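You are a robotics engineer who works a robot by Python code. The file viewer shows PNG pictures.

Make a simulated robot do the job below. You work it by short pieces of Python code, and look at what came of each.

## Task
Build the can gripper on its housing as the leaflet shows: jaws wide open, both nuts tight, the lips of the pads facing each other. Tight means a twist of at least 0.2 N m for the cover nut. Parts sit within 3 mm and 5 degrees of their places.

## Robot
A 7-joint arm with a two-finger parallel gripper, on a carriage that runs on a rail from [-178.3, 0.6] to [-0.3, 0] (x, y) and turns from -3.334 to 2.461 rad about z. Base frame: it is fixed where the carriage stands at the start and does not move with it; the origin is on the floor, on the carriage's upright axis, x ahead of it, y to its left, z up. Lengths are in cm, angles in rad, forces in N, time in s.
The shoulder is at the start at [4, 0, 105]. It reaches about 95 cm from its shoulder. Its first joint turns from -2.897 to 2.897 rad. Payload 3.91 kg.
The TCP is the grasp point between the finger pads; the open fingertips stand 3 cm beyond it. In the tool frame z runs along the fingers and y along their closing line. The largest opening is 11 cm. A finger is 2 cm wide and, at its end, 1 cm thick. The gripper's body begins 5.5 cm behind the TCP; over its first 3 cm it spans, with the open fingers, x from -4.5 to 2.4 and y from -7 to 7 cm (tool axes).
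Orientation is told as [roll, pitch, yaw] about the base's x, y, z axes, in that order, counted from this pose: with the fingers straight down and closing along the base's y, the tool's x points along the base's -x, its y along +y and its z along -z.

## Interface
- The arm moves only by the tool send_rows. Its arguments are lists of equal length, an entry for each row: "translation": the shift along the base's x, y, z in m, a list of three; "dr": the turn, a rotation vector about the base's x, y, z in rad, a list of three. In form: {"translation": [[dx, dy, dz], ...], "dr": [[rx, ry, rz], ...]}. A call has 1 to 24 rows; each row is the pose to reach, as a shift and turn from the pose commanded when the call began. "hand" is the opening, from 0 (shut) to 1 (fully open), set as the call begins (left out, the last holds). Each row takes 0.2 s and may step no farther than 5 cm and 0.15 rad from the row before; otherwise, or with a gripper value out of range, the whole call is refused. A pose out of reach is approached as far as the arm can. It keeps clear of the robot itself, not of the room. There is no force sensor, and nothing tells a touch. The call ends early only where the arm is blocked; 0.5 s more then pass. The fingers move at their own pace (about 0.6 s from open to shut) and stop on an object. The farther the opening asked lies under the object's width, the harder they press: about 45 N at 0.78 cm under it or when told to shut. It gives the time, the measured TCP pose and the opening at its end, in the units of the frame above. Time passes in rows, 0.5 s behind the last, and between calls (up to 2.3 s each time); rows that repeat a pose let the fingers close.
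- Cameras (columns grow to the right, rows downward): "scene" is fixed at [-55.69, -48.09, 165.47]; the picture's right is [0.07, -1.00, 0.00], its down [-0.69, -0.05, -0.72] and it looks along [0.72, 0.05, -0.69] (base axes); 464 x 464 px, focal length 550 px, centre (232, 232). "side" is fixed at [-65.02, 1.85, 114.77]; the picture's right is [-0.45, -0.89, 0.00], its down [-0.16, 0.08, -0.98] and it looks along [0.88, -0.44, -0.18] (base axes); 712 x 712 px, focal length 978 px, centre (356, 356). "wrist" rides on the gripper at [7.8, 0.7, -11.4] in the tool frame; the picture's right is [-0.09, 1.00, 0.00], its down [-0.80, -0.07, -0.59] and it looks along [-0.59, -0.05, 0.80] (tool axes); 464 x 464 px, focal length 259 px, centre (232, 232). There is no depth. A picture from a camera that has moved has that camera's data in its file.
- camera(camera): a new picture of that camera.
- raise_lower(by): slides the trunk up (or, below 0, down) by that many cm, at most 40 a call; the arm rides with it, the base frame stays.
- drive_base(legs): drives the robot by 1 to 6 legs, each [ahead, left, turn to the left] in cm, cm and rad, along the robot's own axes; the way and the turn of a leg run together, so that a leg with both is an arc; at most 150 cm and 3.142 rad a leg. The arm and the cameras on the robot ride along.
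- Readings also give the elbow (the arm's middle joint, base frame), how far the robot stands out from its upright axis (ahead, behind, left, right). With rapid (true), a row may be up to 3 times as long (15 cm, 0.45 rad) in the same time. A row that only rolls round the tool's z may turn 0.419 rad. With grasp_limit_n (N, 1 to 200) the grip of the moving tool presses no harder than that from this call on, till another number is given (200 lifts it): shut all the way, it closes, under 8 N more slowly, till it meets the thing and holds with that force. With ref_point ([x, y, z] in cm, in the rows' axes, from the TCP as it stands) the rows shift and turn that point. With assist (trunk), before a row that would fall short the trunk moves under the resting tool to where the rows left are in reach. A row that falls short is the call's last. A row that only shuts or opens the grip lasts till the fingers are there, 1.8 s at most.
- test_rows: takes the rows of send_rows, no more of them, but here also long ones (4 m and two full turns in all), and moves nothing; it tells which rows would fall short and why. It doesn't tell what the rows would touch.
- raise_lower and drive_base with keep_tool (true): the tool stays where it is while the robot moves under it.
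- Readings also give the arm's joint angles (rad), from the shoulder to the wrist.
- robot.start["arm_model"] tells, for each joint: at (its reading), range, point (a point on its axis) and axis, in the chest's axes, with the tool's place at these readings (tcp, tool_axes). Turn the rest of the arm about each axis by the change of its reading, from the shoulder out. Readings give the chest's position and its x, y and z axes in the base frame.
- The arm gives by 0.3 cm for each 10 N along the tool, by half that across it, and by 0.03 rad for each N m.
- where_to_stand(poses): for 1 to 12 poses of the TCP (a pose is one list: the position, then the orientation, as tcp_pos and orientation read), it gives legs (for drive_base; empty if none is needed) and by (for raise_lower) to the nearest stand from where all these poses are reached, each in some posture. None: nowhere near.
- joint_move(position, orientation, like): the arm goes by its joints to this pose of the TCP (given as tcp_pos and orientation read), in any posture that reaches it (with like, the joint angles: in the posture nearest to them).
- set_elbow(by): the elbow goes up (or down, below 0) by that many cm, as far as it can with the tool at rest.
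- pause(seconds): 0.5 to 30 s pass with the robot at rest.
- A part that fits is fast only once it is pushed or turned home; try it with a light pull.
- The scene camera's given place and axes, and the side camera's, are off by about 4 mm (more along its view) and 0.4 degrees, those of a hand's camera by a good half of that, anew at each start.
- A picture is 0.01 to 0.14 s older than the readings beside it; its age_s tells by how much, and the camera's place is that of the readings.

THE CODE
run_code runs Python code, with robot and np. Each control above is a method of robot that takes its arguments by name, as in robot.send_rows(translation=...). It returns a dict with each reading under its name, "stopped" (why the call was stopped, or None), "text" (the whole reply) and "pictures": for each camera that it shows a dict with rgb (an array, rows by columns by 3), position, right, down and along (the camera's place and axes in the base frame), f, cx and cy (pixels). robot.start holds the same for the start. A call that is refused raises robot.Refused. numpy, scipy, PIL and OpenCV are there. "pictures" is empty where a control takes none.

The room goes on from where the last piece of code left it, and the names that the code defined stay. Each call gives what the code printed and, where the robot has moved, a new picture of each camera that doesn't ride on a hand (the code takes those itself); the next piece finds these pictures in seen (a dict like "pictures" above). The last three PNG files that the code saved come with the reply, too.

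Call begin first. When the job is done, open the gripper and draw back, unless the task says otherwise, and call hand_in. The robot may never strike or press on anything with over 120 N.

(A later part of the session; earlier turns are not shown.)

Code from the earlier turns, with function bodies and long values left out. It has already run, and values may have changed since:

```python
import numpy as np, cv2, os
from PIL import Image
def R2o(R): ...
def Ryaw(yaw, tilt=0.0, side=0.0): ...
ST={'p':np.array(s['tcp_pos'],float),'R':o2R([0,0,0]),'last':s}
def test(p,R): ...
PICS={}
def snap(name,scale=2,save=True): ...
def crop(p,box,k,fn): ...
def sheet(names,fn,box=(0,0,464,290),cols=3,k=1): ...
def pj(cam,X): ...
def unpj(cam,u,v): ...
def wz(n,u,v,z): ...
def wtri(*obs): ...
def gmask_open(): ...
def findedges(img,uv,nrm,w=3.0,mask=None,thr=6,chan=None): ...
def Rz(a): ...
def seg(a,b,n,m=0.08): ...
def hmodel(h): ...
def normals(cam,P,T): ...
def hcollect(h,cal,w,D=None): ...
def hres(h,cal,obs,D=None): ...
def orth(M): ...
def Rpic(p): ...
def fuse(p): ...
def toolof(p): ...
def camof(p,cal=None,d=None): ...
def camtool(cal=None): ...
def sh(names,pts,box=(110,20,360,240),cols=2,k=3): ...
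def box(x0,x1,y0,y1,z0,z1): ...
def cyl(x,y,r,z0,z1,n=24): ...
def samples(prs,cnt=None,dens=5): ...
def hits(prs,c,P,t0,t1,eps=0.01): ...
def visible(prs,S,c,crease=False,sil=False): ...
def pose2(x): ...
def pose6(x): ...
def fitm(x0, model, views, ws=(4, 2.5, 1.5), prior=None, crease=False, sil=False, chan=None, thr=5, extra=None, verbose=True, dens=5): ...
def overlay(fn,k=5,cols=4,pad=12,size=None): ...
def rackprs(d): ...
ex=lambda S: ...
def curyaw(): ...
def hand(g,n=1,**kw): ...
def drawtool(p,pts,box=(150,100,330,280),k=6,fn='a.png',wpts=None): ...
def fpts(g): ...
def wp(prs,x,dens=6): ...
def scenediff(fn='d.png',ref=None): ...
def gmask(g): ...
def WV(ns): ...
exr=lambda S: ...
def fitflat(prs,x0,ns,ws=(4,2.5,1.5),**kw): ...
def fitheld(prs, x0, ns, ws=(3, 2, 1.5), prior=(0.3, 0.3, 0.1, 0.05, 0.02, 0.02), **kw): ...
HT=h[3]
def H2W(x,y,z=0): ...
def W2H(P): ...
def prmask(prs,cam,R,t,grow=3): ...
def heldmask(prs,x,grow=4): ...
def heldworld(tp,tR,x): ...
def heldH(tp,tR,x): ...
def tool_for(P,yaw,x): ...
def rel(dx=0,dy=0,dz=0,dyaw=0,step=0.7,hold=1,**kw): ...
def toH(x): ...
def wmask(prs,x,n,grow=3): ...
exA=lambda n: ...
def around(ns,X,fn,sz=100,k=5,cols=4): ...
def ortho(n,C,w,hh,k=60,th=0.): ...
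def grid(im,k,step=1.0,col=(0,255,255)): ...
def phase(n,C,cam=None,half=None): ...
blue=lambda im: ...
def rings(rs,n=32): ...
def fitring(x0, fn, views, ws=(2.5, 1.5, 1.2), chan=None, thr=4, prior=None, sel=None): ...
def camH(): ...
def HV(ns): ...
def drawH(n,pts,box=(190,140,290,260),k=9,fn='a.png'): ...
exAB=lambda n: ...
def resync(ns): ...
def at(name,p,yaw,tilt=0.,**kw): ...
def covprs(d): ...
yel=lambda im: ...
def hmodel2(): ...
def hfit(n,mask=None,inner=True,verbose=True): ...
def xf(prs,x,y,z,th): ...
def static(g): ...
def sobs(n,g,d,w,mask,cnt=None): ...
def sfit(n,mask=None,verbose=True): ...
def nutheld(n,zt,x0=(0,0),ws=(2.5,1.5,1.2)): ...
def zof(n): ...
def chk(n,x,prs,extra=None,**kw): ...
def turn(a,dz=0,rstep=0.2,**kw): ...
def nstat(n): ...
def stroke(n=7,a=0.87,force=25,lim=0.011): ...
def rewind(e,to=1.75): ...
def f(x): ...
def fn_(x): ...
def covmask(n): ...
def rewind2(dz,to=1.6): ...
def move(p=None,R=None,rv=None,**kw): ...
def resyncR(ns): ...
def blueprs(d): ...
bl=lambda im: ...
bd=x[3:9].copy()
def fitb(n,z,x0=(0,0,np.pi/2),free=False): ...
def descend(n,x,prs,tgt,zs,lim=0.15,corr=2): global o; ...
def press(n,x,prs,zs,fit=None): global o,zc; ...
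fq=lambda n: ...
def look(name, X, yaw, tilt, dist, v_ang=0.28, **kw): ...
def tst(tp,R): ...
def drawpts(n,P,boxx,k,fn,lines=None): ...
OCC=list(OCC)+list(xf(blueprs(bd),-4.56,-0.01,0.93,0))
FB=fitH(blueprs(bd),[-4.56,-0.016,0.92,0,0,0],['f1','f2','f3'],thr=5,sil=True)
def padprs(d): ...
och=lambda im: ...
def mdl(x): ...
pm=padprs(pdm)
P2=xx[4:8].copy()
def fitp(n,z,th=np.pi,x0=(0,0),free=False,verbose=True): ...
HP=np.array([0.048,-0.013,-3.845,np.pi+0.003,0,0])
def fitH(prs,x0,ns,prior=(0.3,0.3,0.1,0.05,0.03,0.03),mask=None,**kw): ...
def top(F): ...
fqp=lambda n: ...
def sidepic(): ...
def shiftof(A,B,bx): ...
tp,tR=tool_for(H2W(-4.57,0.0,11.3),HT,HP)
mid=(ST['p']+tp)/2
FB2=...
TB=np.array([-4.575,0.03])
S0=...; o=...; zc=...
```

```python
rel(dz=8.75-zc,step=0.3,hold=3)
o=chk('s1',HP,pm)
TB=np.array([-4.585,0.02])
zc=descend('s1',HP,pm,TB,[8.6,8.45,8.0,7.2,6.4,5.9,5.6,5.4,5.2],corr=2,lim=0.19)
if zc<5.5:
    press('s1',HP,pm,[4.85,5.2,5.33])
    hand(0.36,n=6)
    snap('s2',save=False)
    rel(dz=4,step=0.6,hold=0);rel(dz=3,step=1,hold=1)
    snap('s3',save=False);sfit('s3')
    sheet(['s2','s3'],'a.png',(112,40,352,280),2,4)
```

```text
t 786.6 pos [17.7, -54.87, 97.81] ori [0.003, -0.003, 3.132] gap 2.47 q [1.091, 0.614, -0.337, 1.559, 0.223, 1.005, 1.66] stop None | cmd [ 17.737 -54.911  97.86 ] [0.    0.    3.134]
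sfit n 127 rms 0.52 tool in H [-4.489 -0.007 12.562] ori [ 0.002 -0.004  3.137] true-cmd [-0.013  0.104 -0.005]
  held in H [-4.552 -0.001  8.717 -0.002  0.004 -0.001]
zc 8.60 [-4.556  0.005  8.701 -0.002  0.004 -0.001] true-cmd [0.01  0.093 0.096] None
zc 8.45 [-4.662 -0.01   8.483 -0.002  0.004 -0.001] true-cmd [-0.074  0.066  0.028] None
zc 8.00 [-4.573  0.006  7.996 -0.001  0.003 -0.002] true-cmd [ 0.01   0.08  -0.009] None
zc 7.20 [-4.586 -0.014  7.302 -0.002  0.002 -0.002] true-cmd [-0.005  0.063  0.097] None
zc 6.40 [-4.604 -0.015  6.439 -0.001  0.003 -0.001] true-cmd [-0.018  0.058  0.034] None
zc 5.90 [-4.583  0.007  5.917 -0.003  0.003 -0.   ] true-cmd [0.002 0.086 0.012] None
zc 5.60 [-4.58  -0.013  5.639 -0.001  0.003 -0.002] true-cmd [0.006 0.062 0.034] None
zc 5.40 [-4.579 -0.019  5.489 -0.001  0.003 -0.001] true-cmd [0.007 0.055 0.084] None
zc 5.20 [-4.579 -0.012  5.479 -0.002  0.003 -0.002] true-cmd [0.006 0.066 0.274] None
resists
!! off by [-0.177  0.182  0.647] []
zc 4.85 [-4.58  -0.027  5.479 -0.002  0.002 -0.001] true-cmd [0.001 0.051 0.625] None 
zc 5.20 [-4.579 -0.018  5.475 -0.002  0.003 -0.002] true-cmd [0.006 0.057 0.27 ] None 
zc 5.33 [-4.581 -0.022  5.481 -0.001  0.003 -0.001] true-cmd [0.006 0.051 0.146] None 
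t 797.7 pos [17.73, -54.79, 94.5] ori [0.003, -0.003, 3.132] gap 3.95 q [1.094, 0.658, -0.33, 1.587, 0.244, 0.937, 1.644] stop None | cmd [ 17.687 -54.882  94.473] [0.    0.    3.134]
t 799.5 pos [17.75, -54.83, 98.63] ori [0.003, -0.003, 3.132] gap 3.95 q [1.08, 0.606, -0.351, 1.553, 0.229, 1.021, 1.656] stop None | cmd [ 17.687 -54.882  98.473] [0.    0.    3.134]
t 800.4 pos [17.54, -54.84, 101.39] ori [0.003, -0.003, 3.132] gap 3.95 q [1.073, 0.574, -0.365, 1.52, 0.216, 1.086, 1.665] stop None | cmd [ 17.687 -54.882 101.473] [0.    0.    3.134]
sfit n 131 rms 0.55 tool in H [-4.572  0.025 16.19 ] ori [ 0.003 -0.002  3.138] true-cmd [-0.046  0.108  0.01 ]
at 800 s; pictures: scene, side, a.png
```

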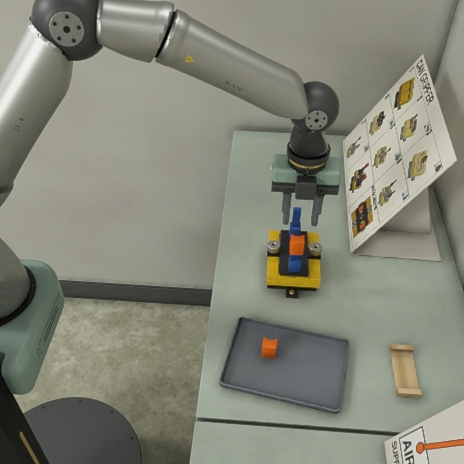

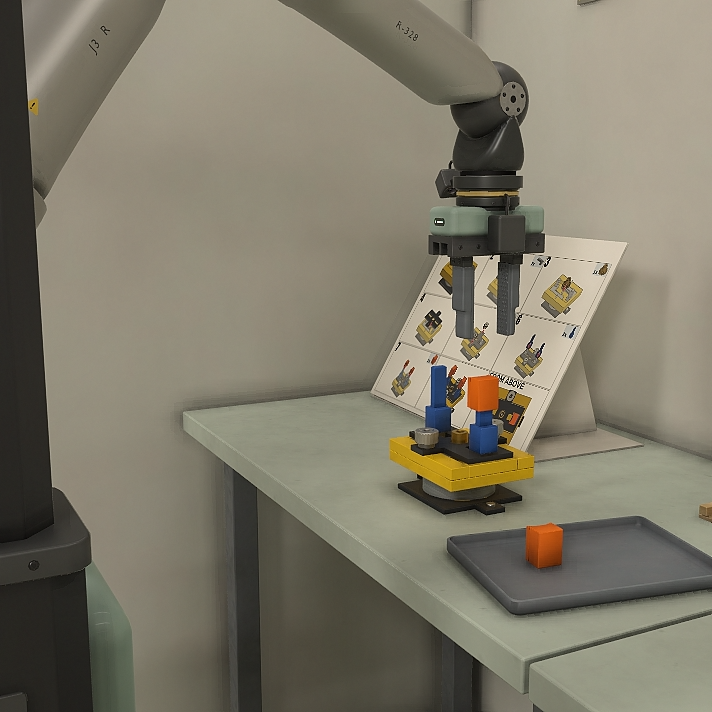

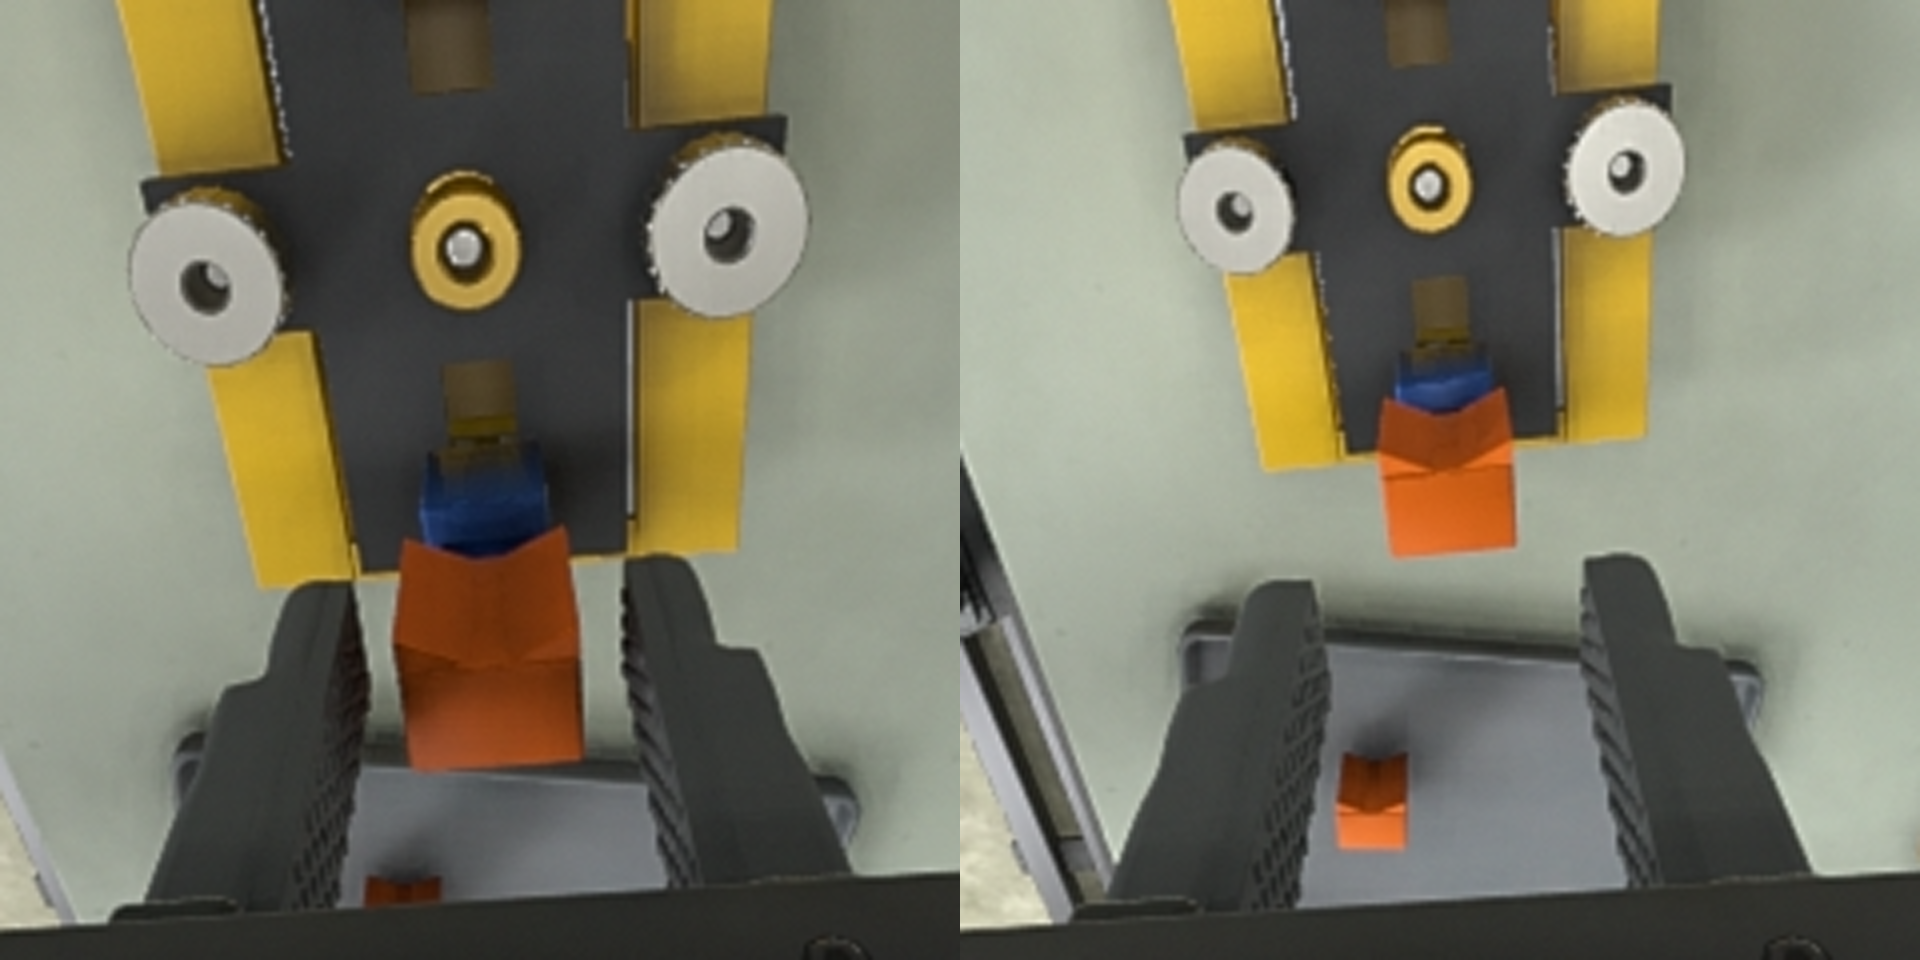

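```python
OCC=list(OCC)+list(xf(pm,-4.58,0.0,5.47,0))
tgt=H2W(4.635,-0.06,0.91+6.15)
move(np.array([tgt[0],tgt[1],101.]),Ryaw(-1.576,0),step=1.0,rstep=0.13,hold=1,hand=0.22)
move(tgt+[0,0,5],ST['R'],step=0.8,hold=2)
snap('g1',save=False);x=fitb('g1',-11.15);print(x)
move(tgt,ST['R'],step=0.7,hold=2)
snap('g0',save=False);x=fitb('g0',-6.15);print(x);print(sfit('g0')[0])
for k in range(2):
    if abs(x[1])>0.04:
        d=Rz(curyaw())@np.array([0,x[1],0])
        rel(dx=d[0],dy=d[1],hold=2);snap('g0',save=False);x=fitb('g0',-6.15);print(x)
overlay('a.png',4,1)
```

```text
t 803.6 pos [26.84, -54.82, 101.1] ori [-0.004, -0.006, -1.578] gap 2.39 q [1.175, 0.628, -0.003, 1.398, -0.002, 1.112, 0.401] stop None | cmd [ 26.847 -54.904 101.   ] [ 0.     0.    -1.576]
t 805.1 pos [26.83, -54.94, 97.36] ori [-0.002, -0.006, -1.578] gap 2.39 q [1.169, 0.668, -0.009, 1.442, 0.003, 1.028, 0.4] stop None | cmd [ 26.847 -54.904  97.353] [ 0.     0.    -1.576]
rms [(0.35, 102)]
[ -0.03   -0.01  -11.121   1.567   0.001   0.   ]
t 807.2 pos [26.8, -54.98, 92.33] ori [-0.002, -0.006, -1.578] gap 2.39 q [1.185, 0.73, 0.014, 1.478, -0.016, 0.929, 0.414] stop None | cmd [ 26.847 -54.904  92.353] [ 0.     0.    -1.576]
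rms [(0.33, 101)]
[-0.016  0.007 -6.145  1.567  0.    -0.   ]
sfit n 162 rms 0.37 tool in H [ 4.634 -0.039  7.152] ori [-0.001 -0.005 -1.574] true-cmd [-0.001  0.021  0.092]
[ 26.847 -54.883  92.444]
at 807 s; pictures: scene, side, a.png
```

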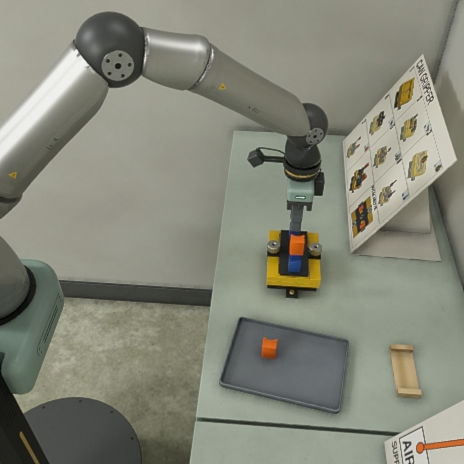

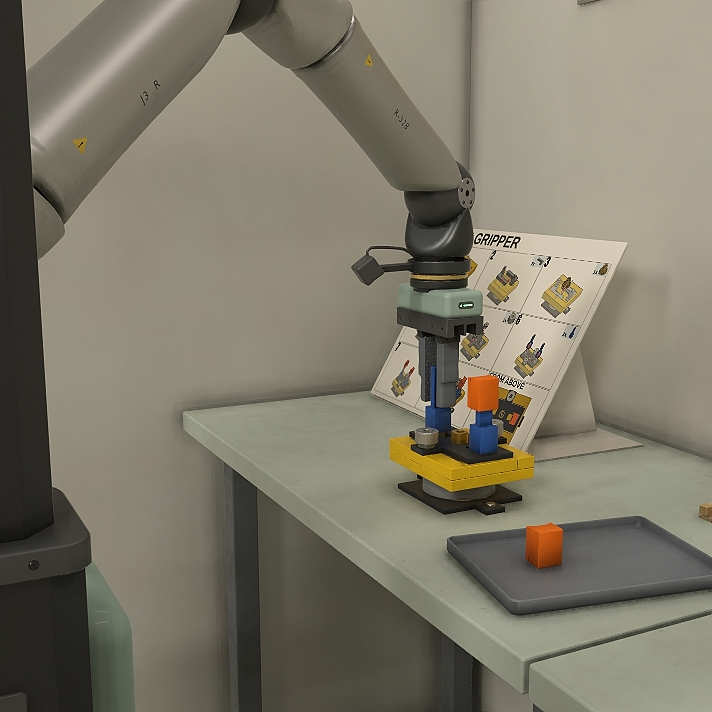

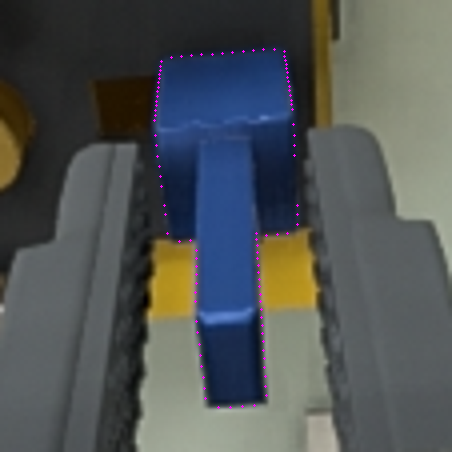

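```python
S00=sidepic()
hand(0,n=6,grasp_limit_n=20)
S0=sidepic();print('closing moved',shiftof(S00,S0,(424,416,454,432))/9.3)
zz=0
for z in [0.08,0.15,0.2,0.24,-0.1,-0.02]:
    rel(dz=z-zz,verbose=False);zz=z
    S1=sidepic()
    print('cmd %.2f'%z,'hand',shiftof(S0,S1,(400,290,480,325))/9.3,'socket',shiftof(S0,S1,(424,404,434,416))/9.3,ST['last']['tcp_pos'])
```

```text
t 809.8 pos [26.81, -54.99, 92.33] ori [-0.002, -0.006, -1.578] gap 0.73 q [1.185, 0.73, 0.016, 1.478, -0.016, 0.929, 0.414] stop None | cmd [ 26.847 -54.904  92.353] [ 0.     0.    -1.576]
closing moved [ 0.001 -0.001]
cmd 0.08 hand [ 0.01  -0.047] socket [ 0.004 -0.058] [26.81, -54.99, 92.38]
cmd 0.15 hand [ 0.012 -0.052] socket [ 0.011 -0.058] [26.81, -55.0, 92.38]
cmd 0.20 hand [ 0.009 -0.052] socket [ 0.009 -0.057] [26.82, -55.0, 92.38]
cmd 0.24 hand [ 0.01  -0.052] socket [ 0.009 -0.057] [26.82, -55.0, 92.38]
cmd -0.10 hand [ 0.015 -0.   ] socket [ 0.021 -0.003] [26.82, -55.01, 92.33]
cmd -0.02 hand [ 0.015 -0.001] socket [ 0.02  -0.002] [26.82, -55.01, 92.33]
at 814 s; pictures: scene, side
```

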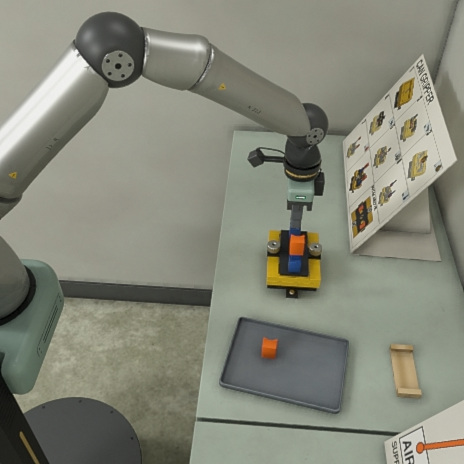

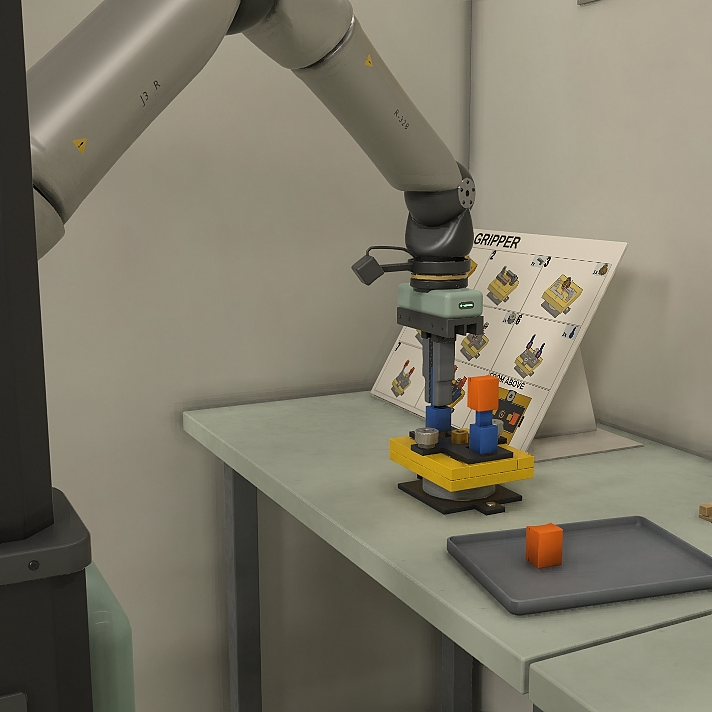

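```python
hand(0.22,n=5)
rel(dz=5,step=0.7,hold=0);rel(dz=4.5,step=1.2,hold=0)
move(np.array([P2[0],P2[1],101.5]),Ryaw(P2[3]-np.pi,0),step=2.0,rstep=0.13,hold=0,hand=0.36)
move(np.array([P2[0],P2[1],88.5]),ST['R'],step=1.5,hold=2)
snap('t0',save=False);x=fitp('t0',80.42-zof('t0'));print(x)
crop(PICS['t0'],(82,60,382,360),3,'a.png')
```

```text
t 815.7 pos [26.67, -54.87, 92.29] ori [-0.002, -0.006, -1.579] gap 2.41 q [1.185, 0.733, 0.014, 1.478, -0.014, 0.927, 0.412] stop None | cmd [ 26.847 -54.904  92.333] [ 0.     0.    -1.576]
t 817.7 pos [26.81, -54.97, 97.31] ori [-0.002, -0.006, -1.579] gap 2.41 q [1.182, 0.667, 0.007, 1.442, -0.009, 1.028, 0.408] stop None | cmd [ 26.847 -54.904  97.333] [ 0.     0.    -1.576]
t 819.0 pos [26.83, -54.92, 101.78] ori [-0.002, -0.006, -1.579] gap 2.41 q [1.176, 0.62, 0.002, 1.391, -0.003, 1.126, 0.407] stop None | cmd [ 26.847 -54.904 101.833] [ 0.     0.    -1.576]
t 822.1 pos [1.15, -50.6, 101.42] ori [0.002, 0.0, 3.037] gap 3.9 q [1.29, 0.438, -0.433, 1.754, 0.213, 0.995, 1.442] stop None | cmd [  1.253 -50.563 101.5  ] [0.    0.    3.039]
t 824.3 pos [1.12, -50.53, 88.31] ori [0.003, -0.003, 3.041] gap 3.9 q [1.356, 0.639, -0.347, 1.848, 0.316, 0.707, 1.361] stop None | cmd [  1.253 -50.563  88.5  ] [0.    0.    3.039]
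rms [(0.24, 84)]
[-0.046  0.121 -7.96   3.135  0.     0.   ]
at 824 s; pictures: scene, side, a.png
```

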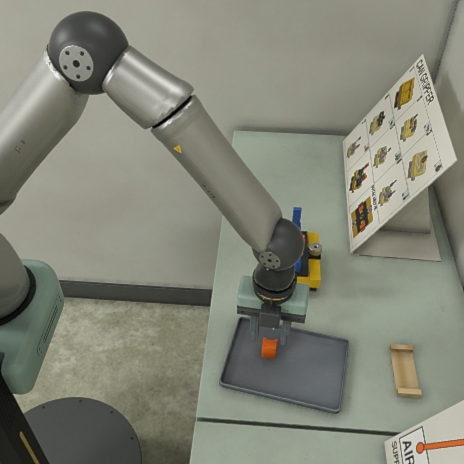

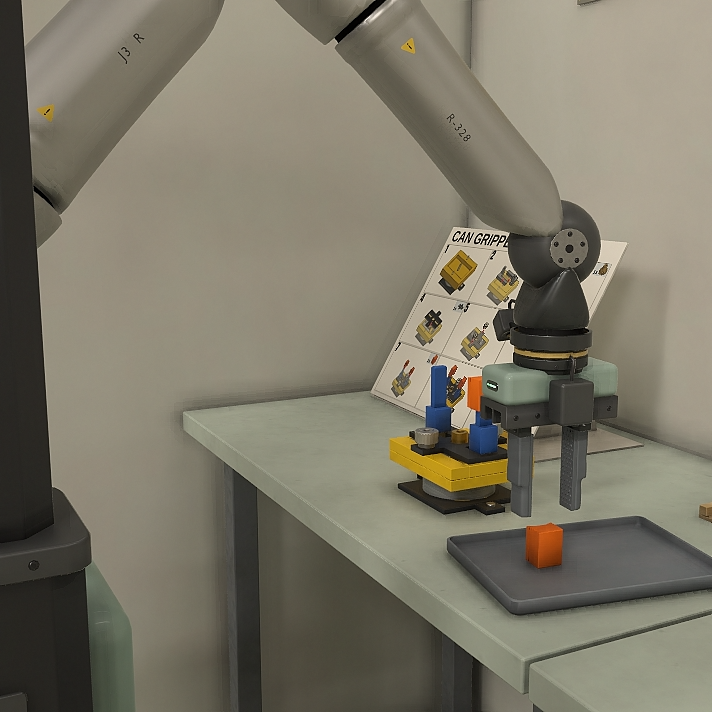

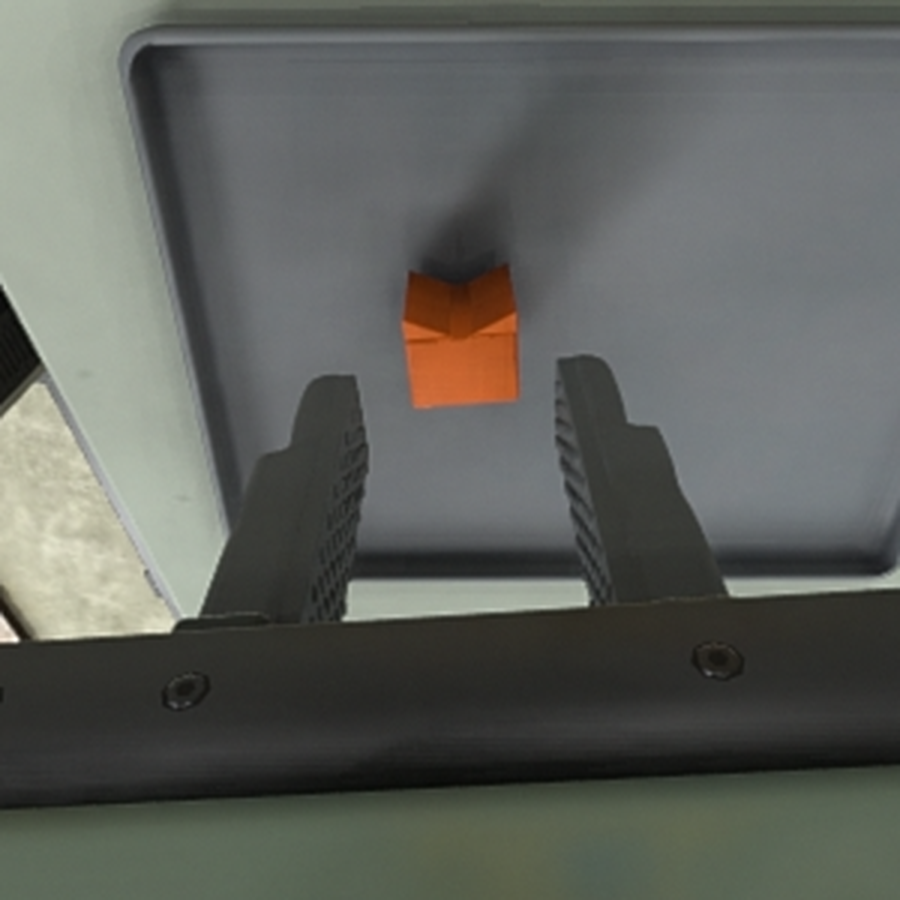

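```python
d=Rz(curyaw())@np.array([x[0],x[1],0])
rel(dx=d[0]*0.7,dy=d[1]*0.7,dz=84.3-ST['p'][2],step=0.5,hold=2)
snap('t1',save=False);x=fitp('t1',80.42-zof('t1'));print(x)
if np.hypot(x[0],x[1])>0.1:
    d=Rz(curyaw())@np.array([x[0],x[1],0]);rel(dx=d[0],dy=d[1],hold=2)
    snap('t1',save=False);x=fitp('t1',80.42-zof('t1'));print(x)
hand(0,n=6,grasp_limit_n=40)
snap('t2',save=False);xg=fitp('t2',x[2]);print(xg)
rel(dz=1.5,step=0.3,hold=0);rel(dz=8,step=1.2,hold=1)
snap('t3',save=False);HP2=fitp('t3',xg[2]);print(HP2);print(fitp('t3',xg[2],free=True));overlay('b.png',6,1)
sheet(['t1','t2','t3'],'a.png',(152,130,312,290),3,4)
```

```text
t 826.6 pos [1.24, -50.63, 84.23] ori [0.003, -0.003, 3.041] gap 3.9 q [1.379, 0.717, -0.318, 1.85, 0.356, 0.627, 1.33] stop None | cmd [  1.277 -50.651  84.3  ] [0.    0.    3.039]
rms [(0.18, 82)]
[ 0.002  0.041 -3.771  3.135 -0.    -0.   ]
t 828.4 pos [1.19, -50.63, 84.23] ori [0.003, -0.001, 3.041] gap 2.47 q [1.379, 0.717, -0.318, 1.85, 0.356, 0.628, 1.33] stop None | cmd [  1.277 -50.651  84.3  ] [0.    0.    3.039]
rms [(0.17, 33)]
[ 0.013  0.002 -3.769  3.142 -0.    -0.   ]
t 829.7 pos [1.07, -50.45, 85.66] ori [0.003, -0.003, 3.041] gap 2.47 q [1.368, 0.691, -0.333, 1.85, 0.346, 0.656, 1.337] stop None | cmd [  1.277 -50.651  85.8  ] [0.    0.    3.039]
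t 831.5 pos [1.28, -50.63, 93.75] ori [0.005, -0.001, 3.041] gap 2.47 q [1.328, 0.55, -0.382, 1.822, 0.271, 0.82, 1.398] stop None | cmd [  1.277 -50.651  93.8  ] [0.    0.    3.039]
rms [(0.14, 33)]
[ 0.015 -0.007 -3.773  3.139 -0.    -0.   ]
rms [(0.13, 33)]
[ 0.019 -0.009 -3.768  3.138 -0.001 -0.005]
at 831 s; pictures: scene, side, b.png, a.png
```

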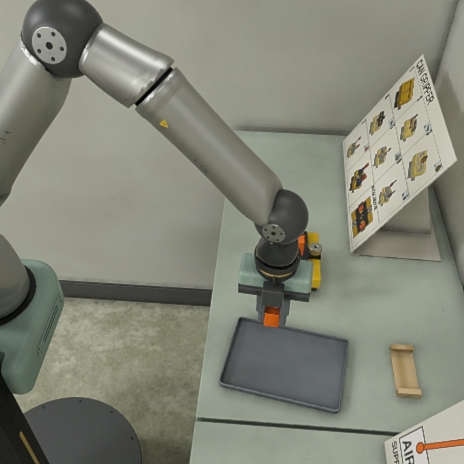

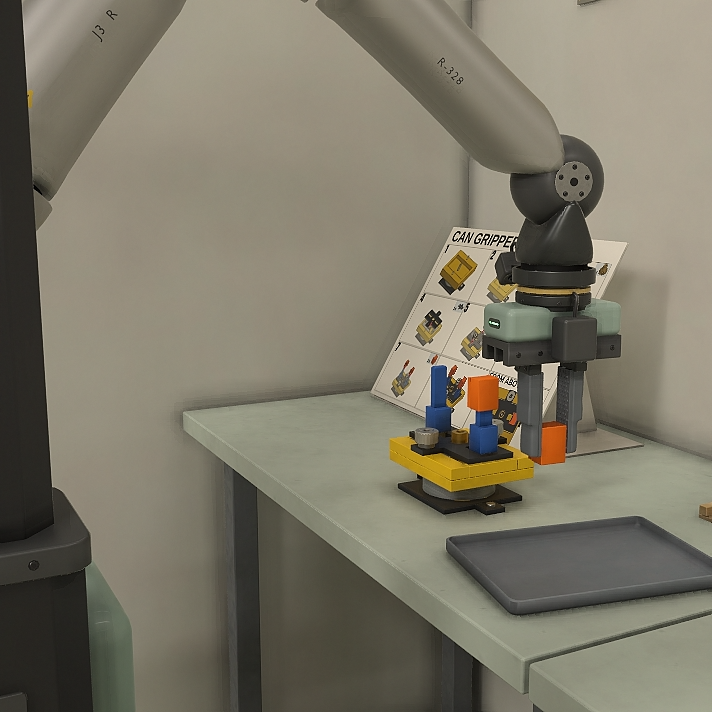

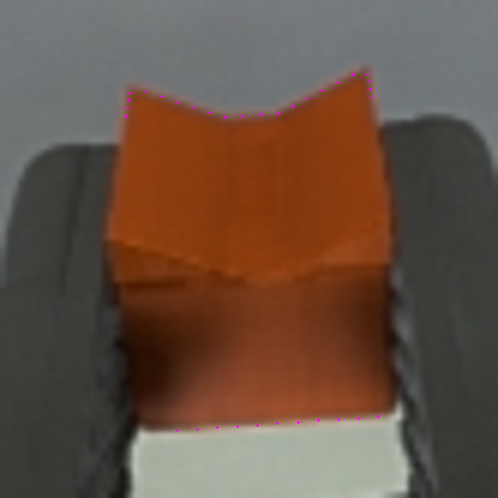

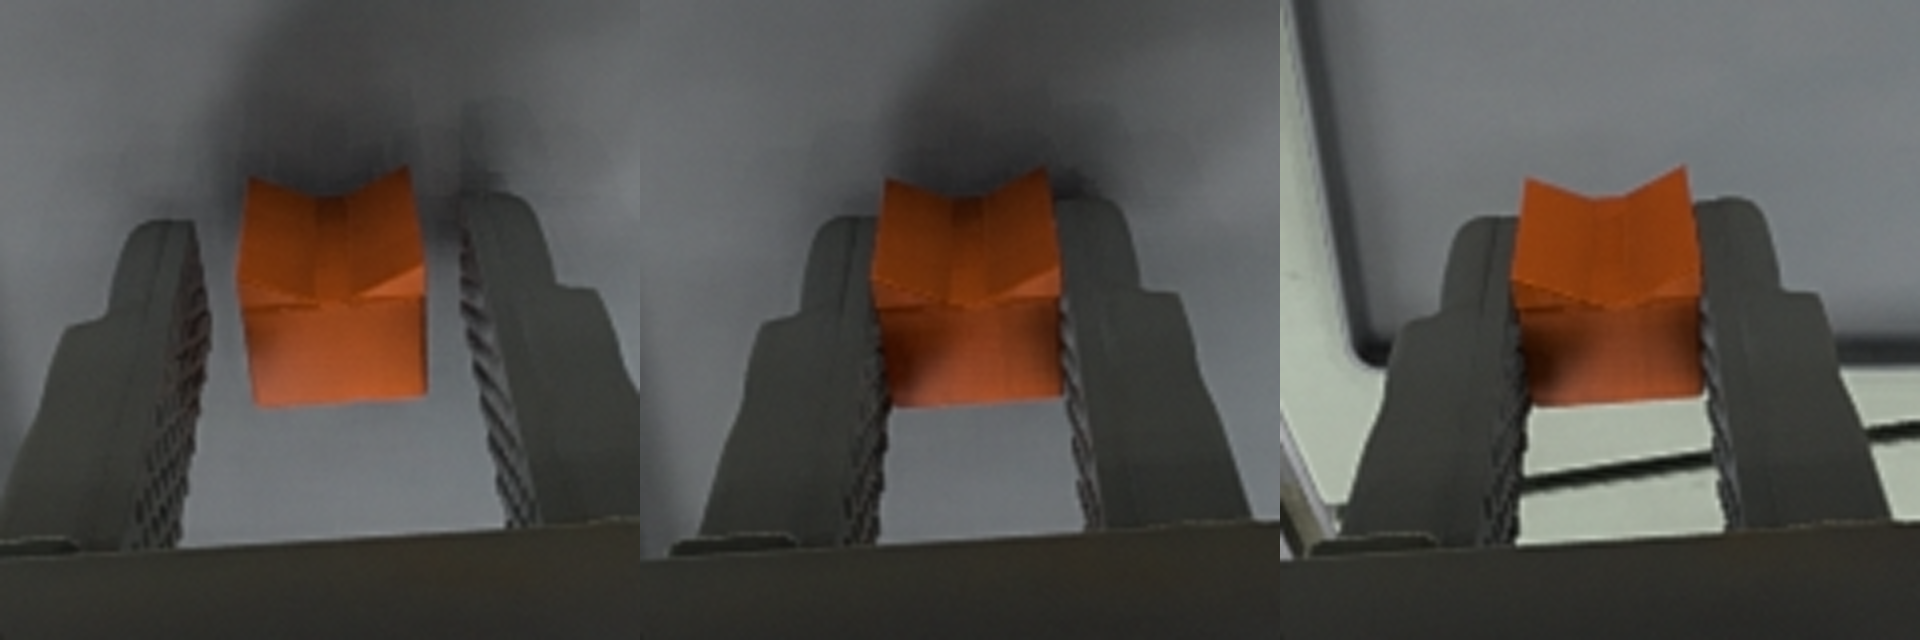

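```python
HP=np.array([0.035,-0.007,-3.80,np.pi-0.001,0,0])
tp,tR=tool_for(H2W(4.64,-0.08,11.3),HT+np.pi,HP);print(tp,R2o(tR))
rel(dz=102-ST['p'][2],step=1.5,hold=0)
move(np.array([14,-52,102.]),Ryaw(-1.6,0),step=1.5,rstep=0.13,hold=0)
move(np.array([tp[0],tp[1],102.]),tR,step=1.5,rstep=0.13,hold=1)
move(tp,tR,step=0.5,hold=2)
o=chk('u0',HP,pm);print(fqp('u0'))
FA2=fitH(blueprs(bd),[4.64,-0.06,0.91,0,0,0],['u0'],prior=(0.3,0.3,0.01,0.02,0.01,0.01),mask=heldmask(pm,HP,2),thr=5,sil=True);print(FA2,top(FA2))
crop(PICS['u0'],(112,0,352,280),4,'a.png')
```

```text
[ 26.817 -54.917 100.393] [ 0.     0.    -0.004]
t 833.1 pos [1.23, -50.72, 102.01] ori [0.003, -0.001, 3.041] gap 2.47 q [1.285, 0.435, -0.438, 1.745, 0.211, 1.007, 1.443] stop None | cmd [  1.277 -50.651 102.   ] [0.    0.    3.039]
t 836.1 pos [13.88, -52.02, 101.92] ori [-0.003, -0.004, -1.604] gap 2.47 q [1.358, 0.456, -0.028, 1.663, 0.01, 1.019, 0.215] stop None | cmd [ 14. -52. 102.] [ 0.   0.  -1.6]
t 839.1 pos [26.77, -54.97, 101.95] ori [0.001, -0.003, -0.002] gap 2.47 q [1.386, 0.641, 0.323, 1.382, -0.204, 1.152, -1.037] stop None | cmd [ 26.817 -54.917 102.   ] [-0.    -0.    -0.004]
t 840.4 pos [26.75, -54.86, 100.29] ori [0.003, -0.003, -0.004] gap 2.47 q [1.382, 0.656, 0.318, 1.403, -0.208, 1.117, -1.031] stop None | cmd [ 26.817 -54.917 100.393] [ 0.     0.    -0.004]
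sfit n 142 rms 0.46 tool in H [ 4.638 -0.002 15.101] ori [ 0.003 -0.003  0.004] true-cmd [0.034 0.071 0.001]
  held in H [ 4.687  0.001 11.301 -0.003  0.003 -3.139]
[ 0.027 -0.023 -3.807  3.135 -0.     0.   ]
rms [(0.49, 86)]
[ 4.584 -0.059  0.911 -0.014  0.008  0.007] [ 4.637 -0.116  8.29 ]
at 840 s; pictures: scene, side, a.png
```

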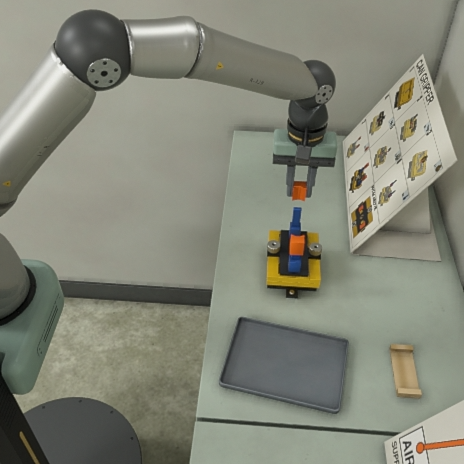

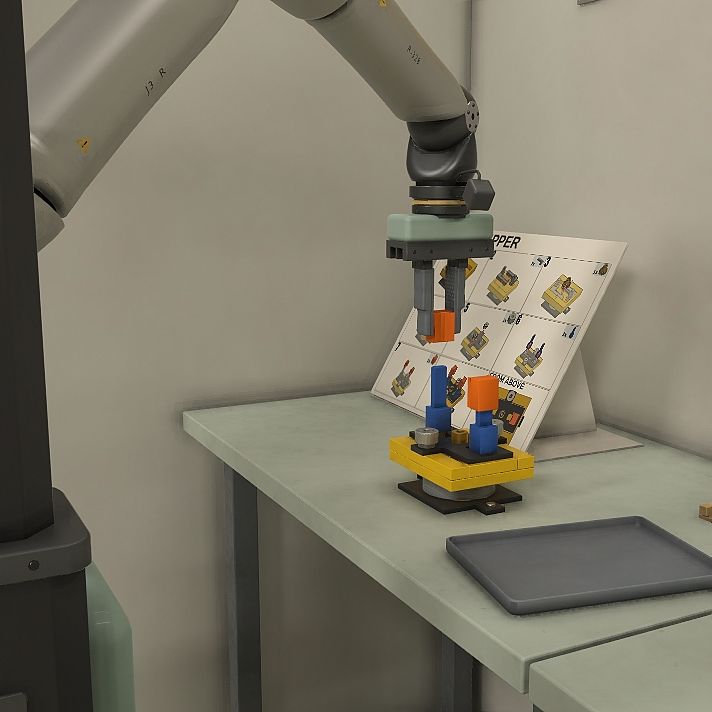

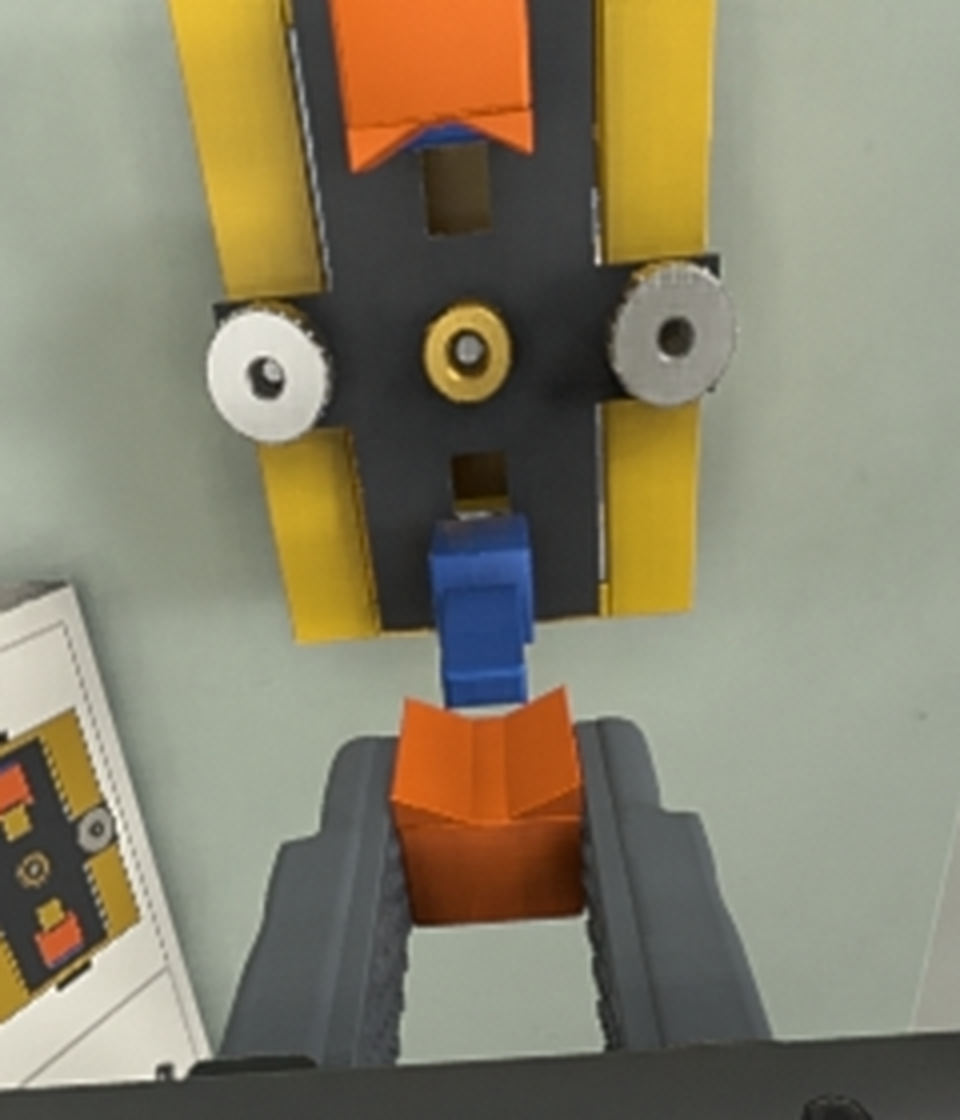

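```python
TA=np.array([4.638,-0.10])
rel(dx=TA[0]-o[0],dy=TA[1]-o[1],dz=8.9-o[2],step=0.4,hold=2)
o=chk('u1',HP,pm)
zc=descend('u1',HP,pm,TA,[8.65,8.5,8.4,8.2,8.0,7.6,7.0,6.4,5.9,5.6,5.4,5.2],corr=3,lim=0.19)
if zc<5.5:
    press('u1',HP,pm,[4.85,5.2,5.36],fqp)
    S0=sidepic()
    for z in [5.48,5.55,5.62]:
        rel(dz=z-zc,verbose=False);zc=z
        snap('u1',save=False);T_=sfit('u1',heldmask(pm,HP),verbose=False);o=heldH(*T_,HP);S1=sidepic()
        print('zc %.2f pad z %.3f'%(zc,o[2]),'side pad',shiftof(S0,S1,(434,358,452,368))/9.3,'socket',shiftof(S0,S1,(428,404,450,414))/9.3)
```

```text
t 842.3 pos [26.76, -54.93, 98.0] ori [0.001, -0.003, -0.004] gap 2.47 q [1.381, 0.684, 0.307, 1.426, -0.215, 1.066, -1.03] stop None | cmd [ 26.769 -55.018  97.992] [ 0.     0.    -0.004]
sfit n 140 rms 0.42 tool in H [ 4.563 -0.12  12.693] ori [ 0.002 -0.003  0.003] true-cmd [ 0.006  0.055 -0.006]
  held in H [ 4.609 -0.12   8.893 -0.002  0.003 -3.14 ]
zc 8.65 [ 4.61  -0.108  8.665 -0.001  0.003 -3.14 ] true-cmd [-0.016  0.054  0.009] None
zc 8.50 [ 4.671 -0.099  8.513 -0.002  0.003 -3.14 ] true-cmd [0.022 0.051 0.007] None
zc 8.40 [ 4.657 -0.101  8.4   -0.003  0.004 -3.139] true-cmd [ 0.033  0.047 -0.006] None
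zc 8.20 [ 4.657 -0.095  8.215 -0.002  0.004 -3.139] true-cmd [0.034 0.057 0.009] None
zc 8.00 [ 4.671 -0.097  7.977 -0.003  0.003 -3.139] true-cmd [ 0.052  0.051 -0.029] None
zc 7.60 [ 4.661 -0.103  7.58  -0.001  0.004 -3.14 ] true-cmd [ 0.037  0.052 -0.026] None
zc 7.00 [ 4.659 -0.112  6.961 -0.001  0.003 -3.141] true-cmd [ 0.039  0.042 -0.045] None
zc 6.40 [ 4.635 -0.111  6.401 -0.002  0.003 -3.141] true-cmd [ 0.013  0.04  -0.005] None
zc 5.90 [ 4.644 -0.117  5.892 -0.002  0.003  3.142] true-cmd [ 0.022  0.035 -0.014] None
zc 5.60 [ 4.644 -0.049  5.579 -0.003  0.003 -3.14 ] true-cmd [ 0.022  0.099 -0.027] None
zc 5.40 [ 4.659 -0.064  5.393 -0.001  0.003  3.142] true-cmd [ 0.037  0.091 -0.013] None
zc 5.20 [ 4.659 -0.057  5.406 -0.001  0.003 -3.141] true-cmd [0.036 0.099 0.2  ] None
resists
!! off by [-0.038  0.016  0.481] []
zc 4.85 [ 4.667 -0.068  5.438  0.001  0.004 -3.14 ] true-cmd [0.043 0.094 0.582] None [-0.028 -0.    -3.737  3.139]
zc 5.20 [ 4.662 -0.064  5.451 -0.001  0.003 -3.141] true-cmd [0.042 0.091 0.245] None [-0.028 -0.001 -3.737  3.139]
zc 5.36 [ 4.664 -0.069  5.409 -0.001  0.004 -3.141] true-cmd [0.04  0.086 0.043] None [-0.027 -0.001 -3.738  3.138]
zc 5.48 pad z 5.422 side pad [-0.005 -0.003] socket [-0.001 -0.001]
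zc 5.55 pad z 5.425 side pad [-0.004 -0.003] socket [ 0.001 -0.001]
zc 5.62 pad z 5.539 side pad [ 0.001 -0.1  ] socket [ 0.001 -0.002]
at 855 s; pictures: scene, side
```

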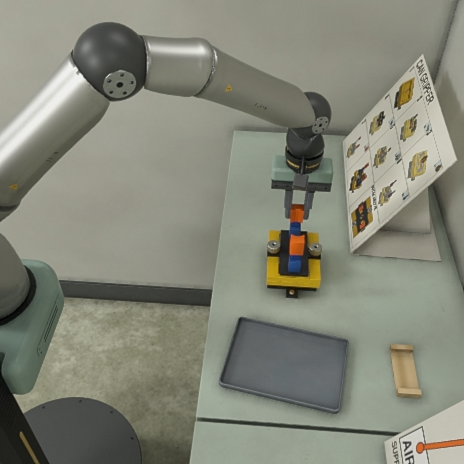

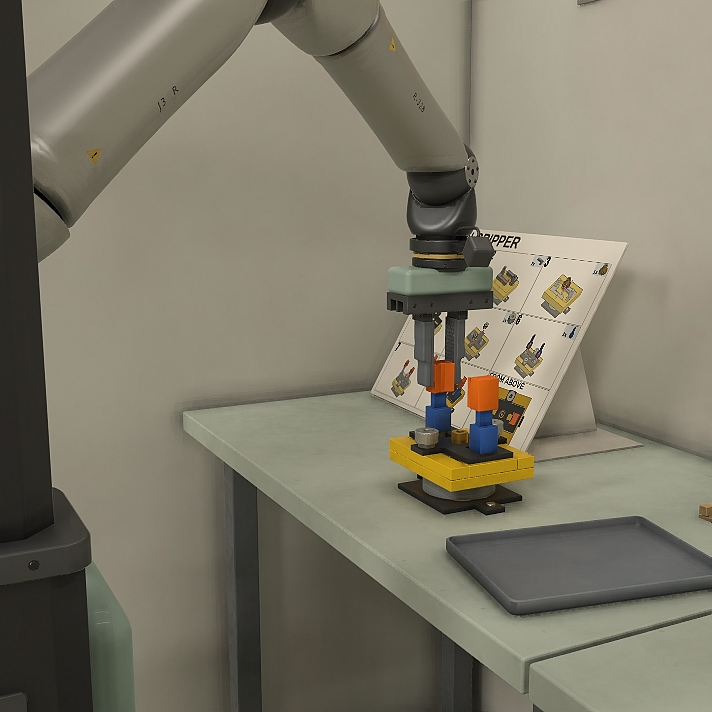

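```python
def seatpad(n,T):
    global o,zc
    o=chk(n,HP,pm)
    zc=descend(n,HP,pm,T,[8.6,8.45,8.2,7.9,7.2,6.4,5.9,5.6,5.4,5.2],corr=2,lim=0.19)
    if zc<5.5:
        press(n,HP,pm,[4.85,5.15,5.3])
        hand(0.36,n=6)
        snap(n+'a',save=False)
        rel(dz=4,step=0.6,hold=0);rel(dz=3,step=1,hold=1)
        snap(n+'b',save=False);sfit(n+'b')
        sheet([n+'a',n+'b'],'a.png',(112,0,352,280),2,3)
rel(dz=8.8-zc,step=0.3,hold=3)
seatpad('u1',np.array([4.645,-0.09]))
```

```text
t 857.4 pos [26.75, -55.06, 97.83] ori [0.001, -0.003, -0.004] gap 2.47 q [1.374, 0.684, 0.298, 1.428, -0.209, 1.063, -1.033] stop None | cmd [ 26.788 -54.996  97.899] [ 0.     0.    -0.004]
sfit n 142 rms 0.43 tool in H [ 4.613 -0.101 12.571] ori [ 0.002 -0.004  0.004] true-cmd [ 0.038  0.051 -0.034]
  held in H [ 4.663 -0.102  8.772 -0.002  0.004 -3.139]
zc 8.60 [ 4.661 -0.098  8.621 -0.002  0.003 -3.141] true-cmd [ 0.054  0.043 -0.013] None
zc 8.45 [ 4.654 -0.09   8.501 -0.002  0.003 -3.141] true-cmd [0.06  0.045 0.017] None
zc 8.20 [ 4.651 -0.089  8.23  -0.003  0.003 -3.139] true-cmd [ 0.055  0.042 -0.004] None
zc 7.90 [ 4.651 -0.083  7.938 -0.002  0.003 -3.139] true-cmd [0.055 0.052 0.004] None
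zc 7.20 [ 4.646 -0.039  7.197 -0.001  0.004 -3.139] true-cmd [ 0.047  0.1   -0.037] None
zc 6.40 [ 4.636 -0.053  6.396 -0.003  0.003 -3.14 ] true-cmd [ 0.04   0.08  -0.038] None
zc 5.90 [ 4.65  -0.05   5.914 -0.002  0.004 -3.139] true-cmd [ 0.054  0.085 -0.02 ] None
zc 5.60 [ 4.651 -0.056  5.63  -0.002  0.004 -3.141] true-cmd [ 0.052  0.079 -0.004] None
zc 5.40 [ 4.647 -0.065  5.408 -0.002  0.004 -3.141] true-cmd [ 0.047  0.071 -0.027] None
zc 5.20 [ 4.651 -0.061  5.419 -0.001  0.005 -3.141] true-cmd [0.05  0.078 0.185] None
resists
!! off by [ 0.02  -0.02   0.463] []
zc 4.85 [ 4.658 -0.062  5.44   0.001  0.005 -3.14 ] true-cmd [0.057 0.086 0.555] None 
zc 5.15 [ 4.659 -0.061  5.442 -0.     0.004 -3.141] true-cmd [0.062 0.08  0.258] None 
zc 5.30 [ 4.659 -0.062  5.432 -0.001  0.003 -3.141] true-cmd [0.063 0.076 0.097] None 
t 868.8 pos [26.78, -54.94, 94.34] ori [0.001, -0.003, -0.004] gap 3.98 q [1.365, 0.723, 0.283, 1.459, -0.218, 0.991, -1.026] stop None | cmd [ 26.76  -54.98   94.427] [ 0.     0.    -0.004]
t 870.7 pos [26.7, -54.93, 98.39] ori [0.001, -0.003, -0.004] gap 3.98 q [1.386, 0.677, 0.316, 1.428, -0.218, 1.072, -1.026] stop None | cmd [ 26.76  -54.98   98.427] [ 0.     0.    -0.004]
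t 871.7 pos [26.74, -55.02, 101.4] ori [0.001, -0.003, -0.004] gap 3.98 q [1.384, 0.649, 0.319, 1.386, -0.206, 1.14, -1.035] stop None | cmd [ 26.76  -54.98  101.427] [ 0.     0.    -0.004]
sfit n 139 rms 0.46 tool in H [ 4.664 -0.117 16.195] ori [ 0.001 -0.004  0.004] true-cmd [0.116 0.02  0.06 ]
at 872 s; pictures: scene, side, a.png
```

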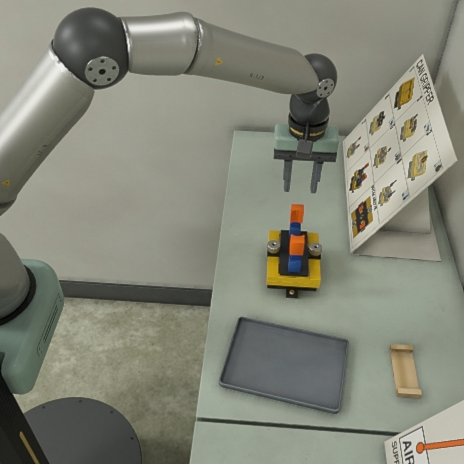

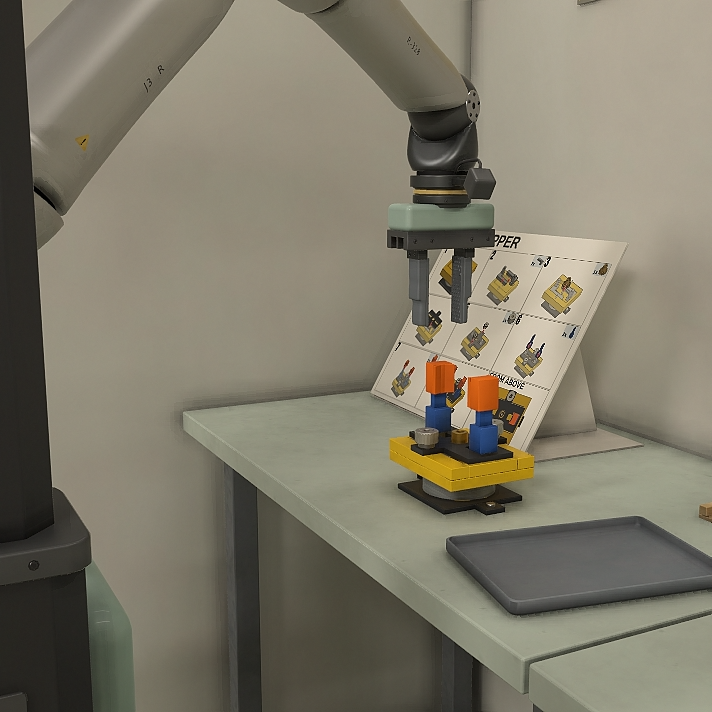

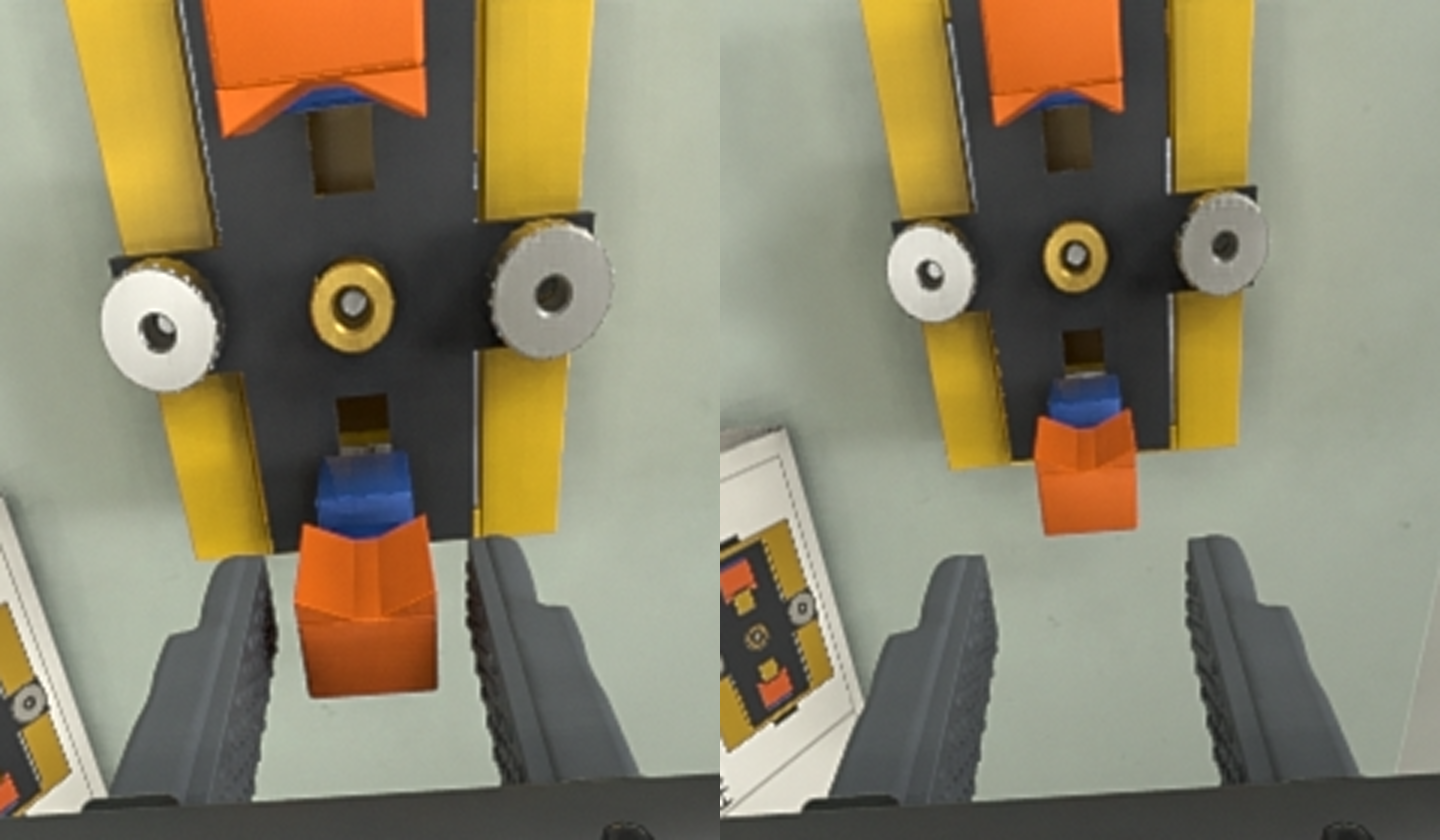

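```python
OCC=list(OCC)+list(xf(pm,4.65,-0.06,5.45,np.pi))
Rl=Ryaw(HT,0.85);zt=Rl[:,2]
Sk=H2W(-4.57,0.0,2.55);tpl=Sk+0.5*zt-3*zt;print(tpl,zt)
move(np.array([8,-54.8,101.4]),ST['R'],step=2.5,hold=1)
print(tst(tpl-6*zt,Rl));print(tst(tpl,Rl))
```

```text
[ 15.765 -54.79   89.493] [ 0.751 -0.004 -0.66 ]
t 873.7 pos [7.89, -54.76, 101.35] ori [0.001, -0.003, -0.004] gap 3.98 q [1.712, 0.529, 0.297, 1.587, -0.166, 1.052, -1.368] stop None | cmd [  8.  -54.8 101.4] [ 0.     0.    -0.004]
every row is in reach
every row is in reach
at 874 s; pictures: scene, side
```

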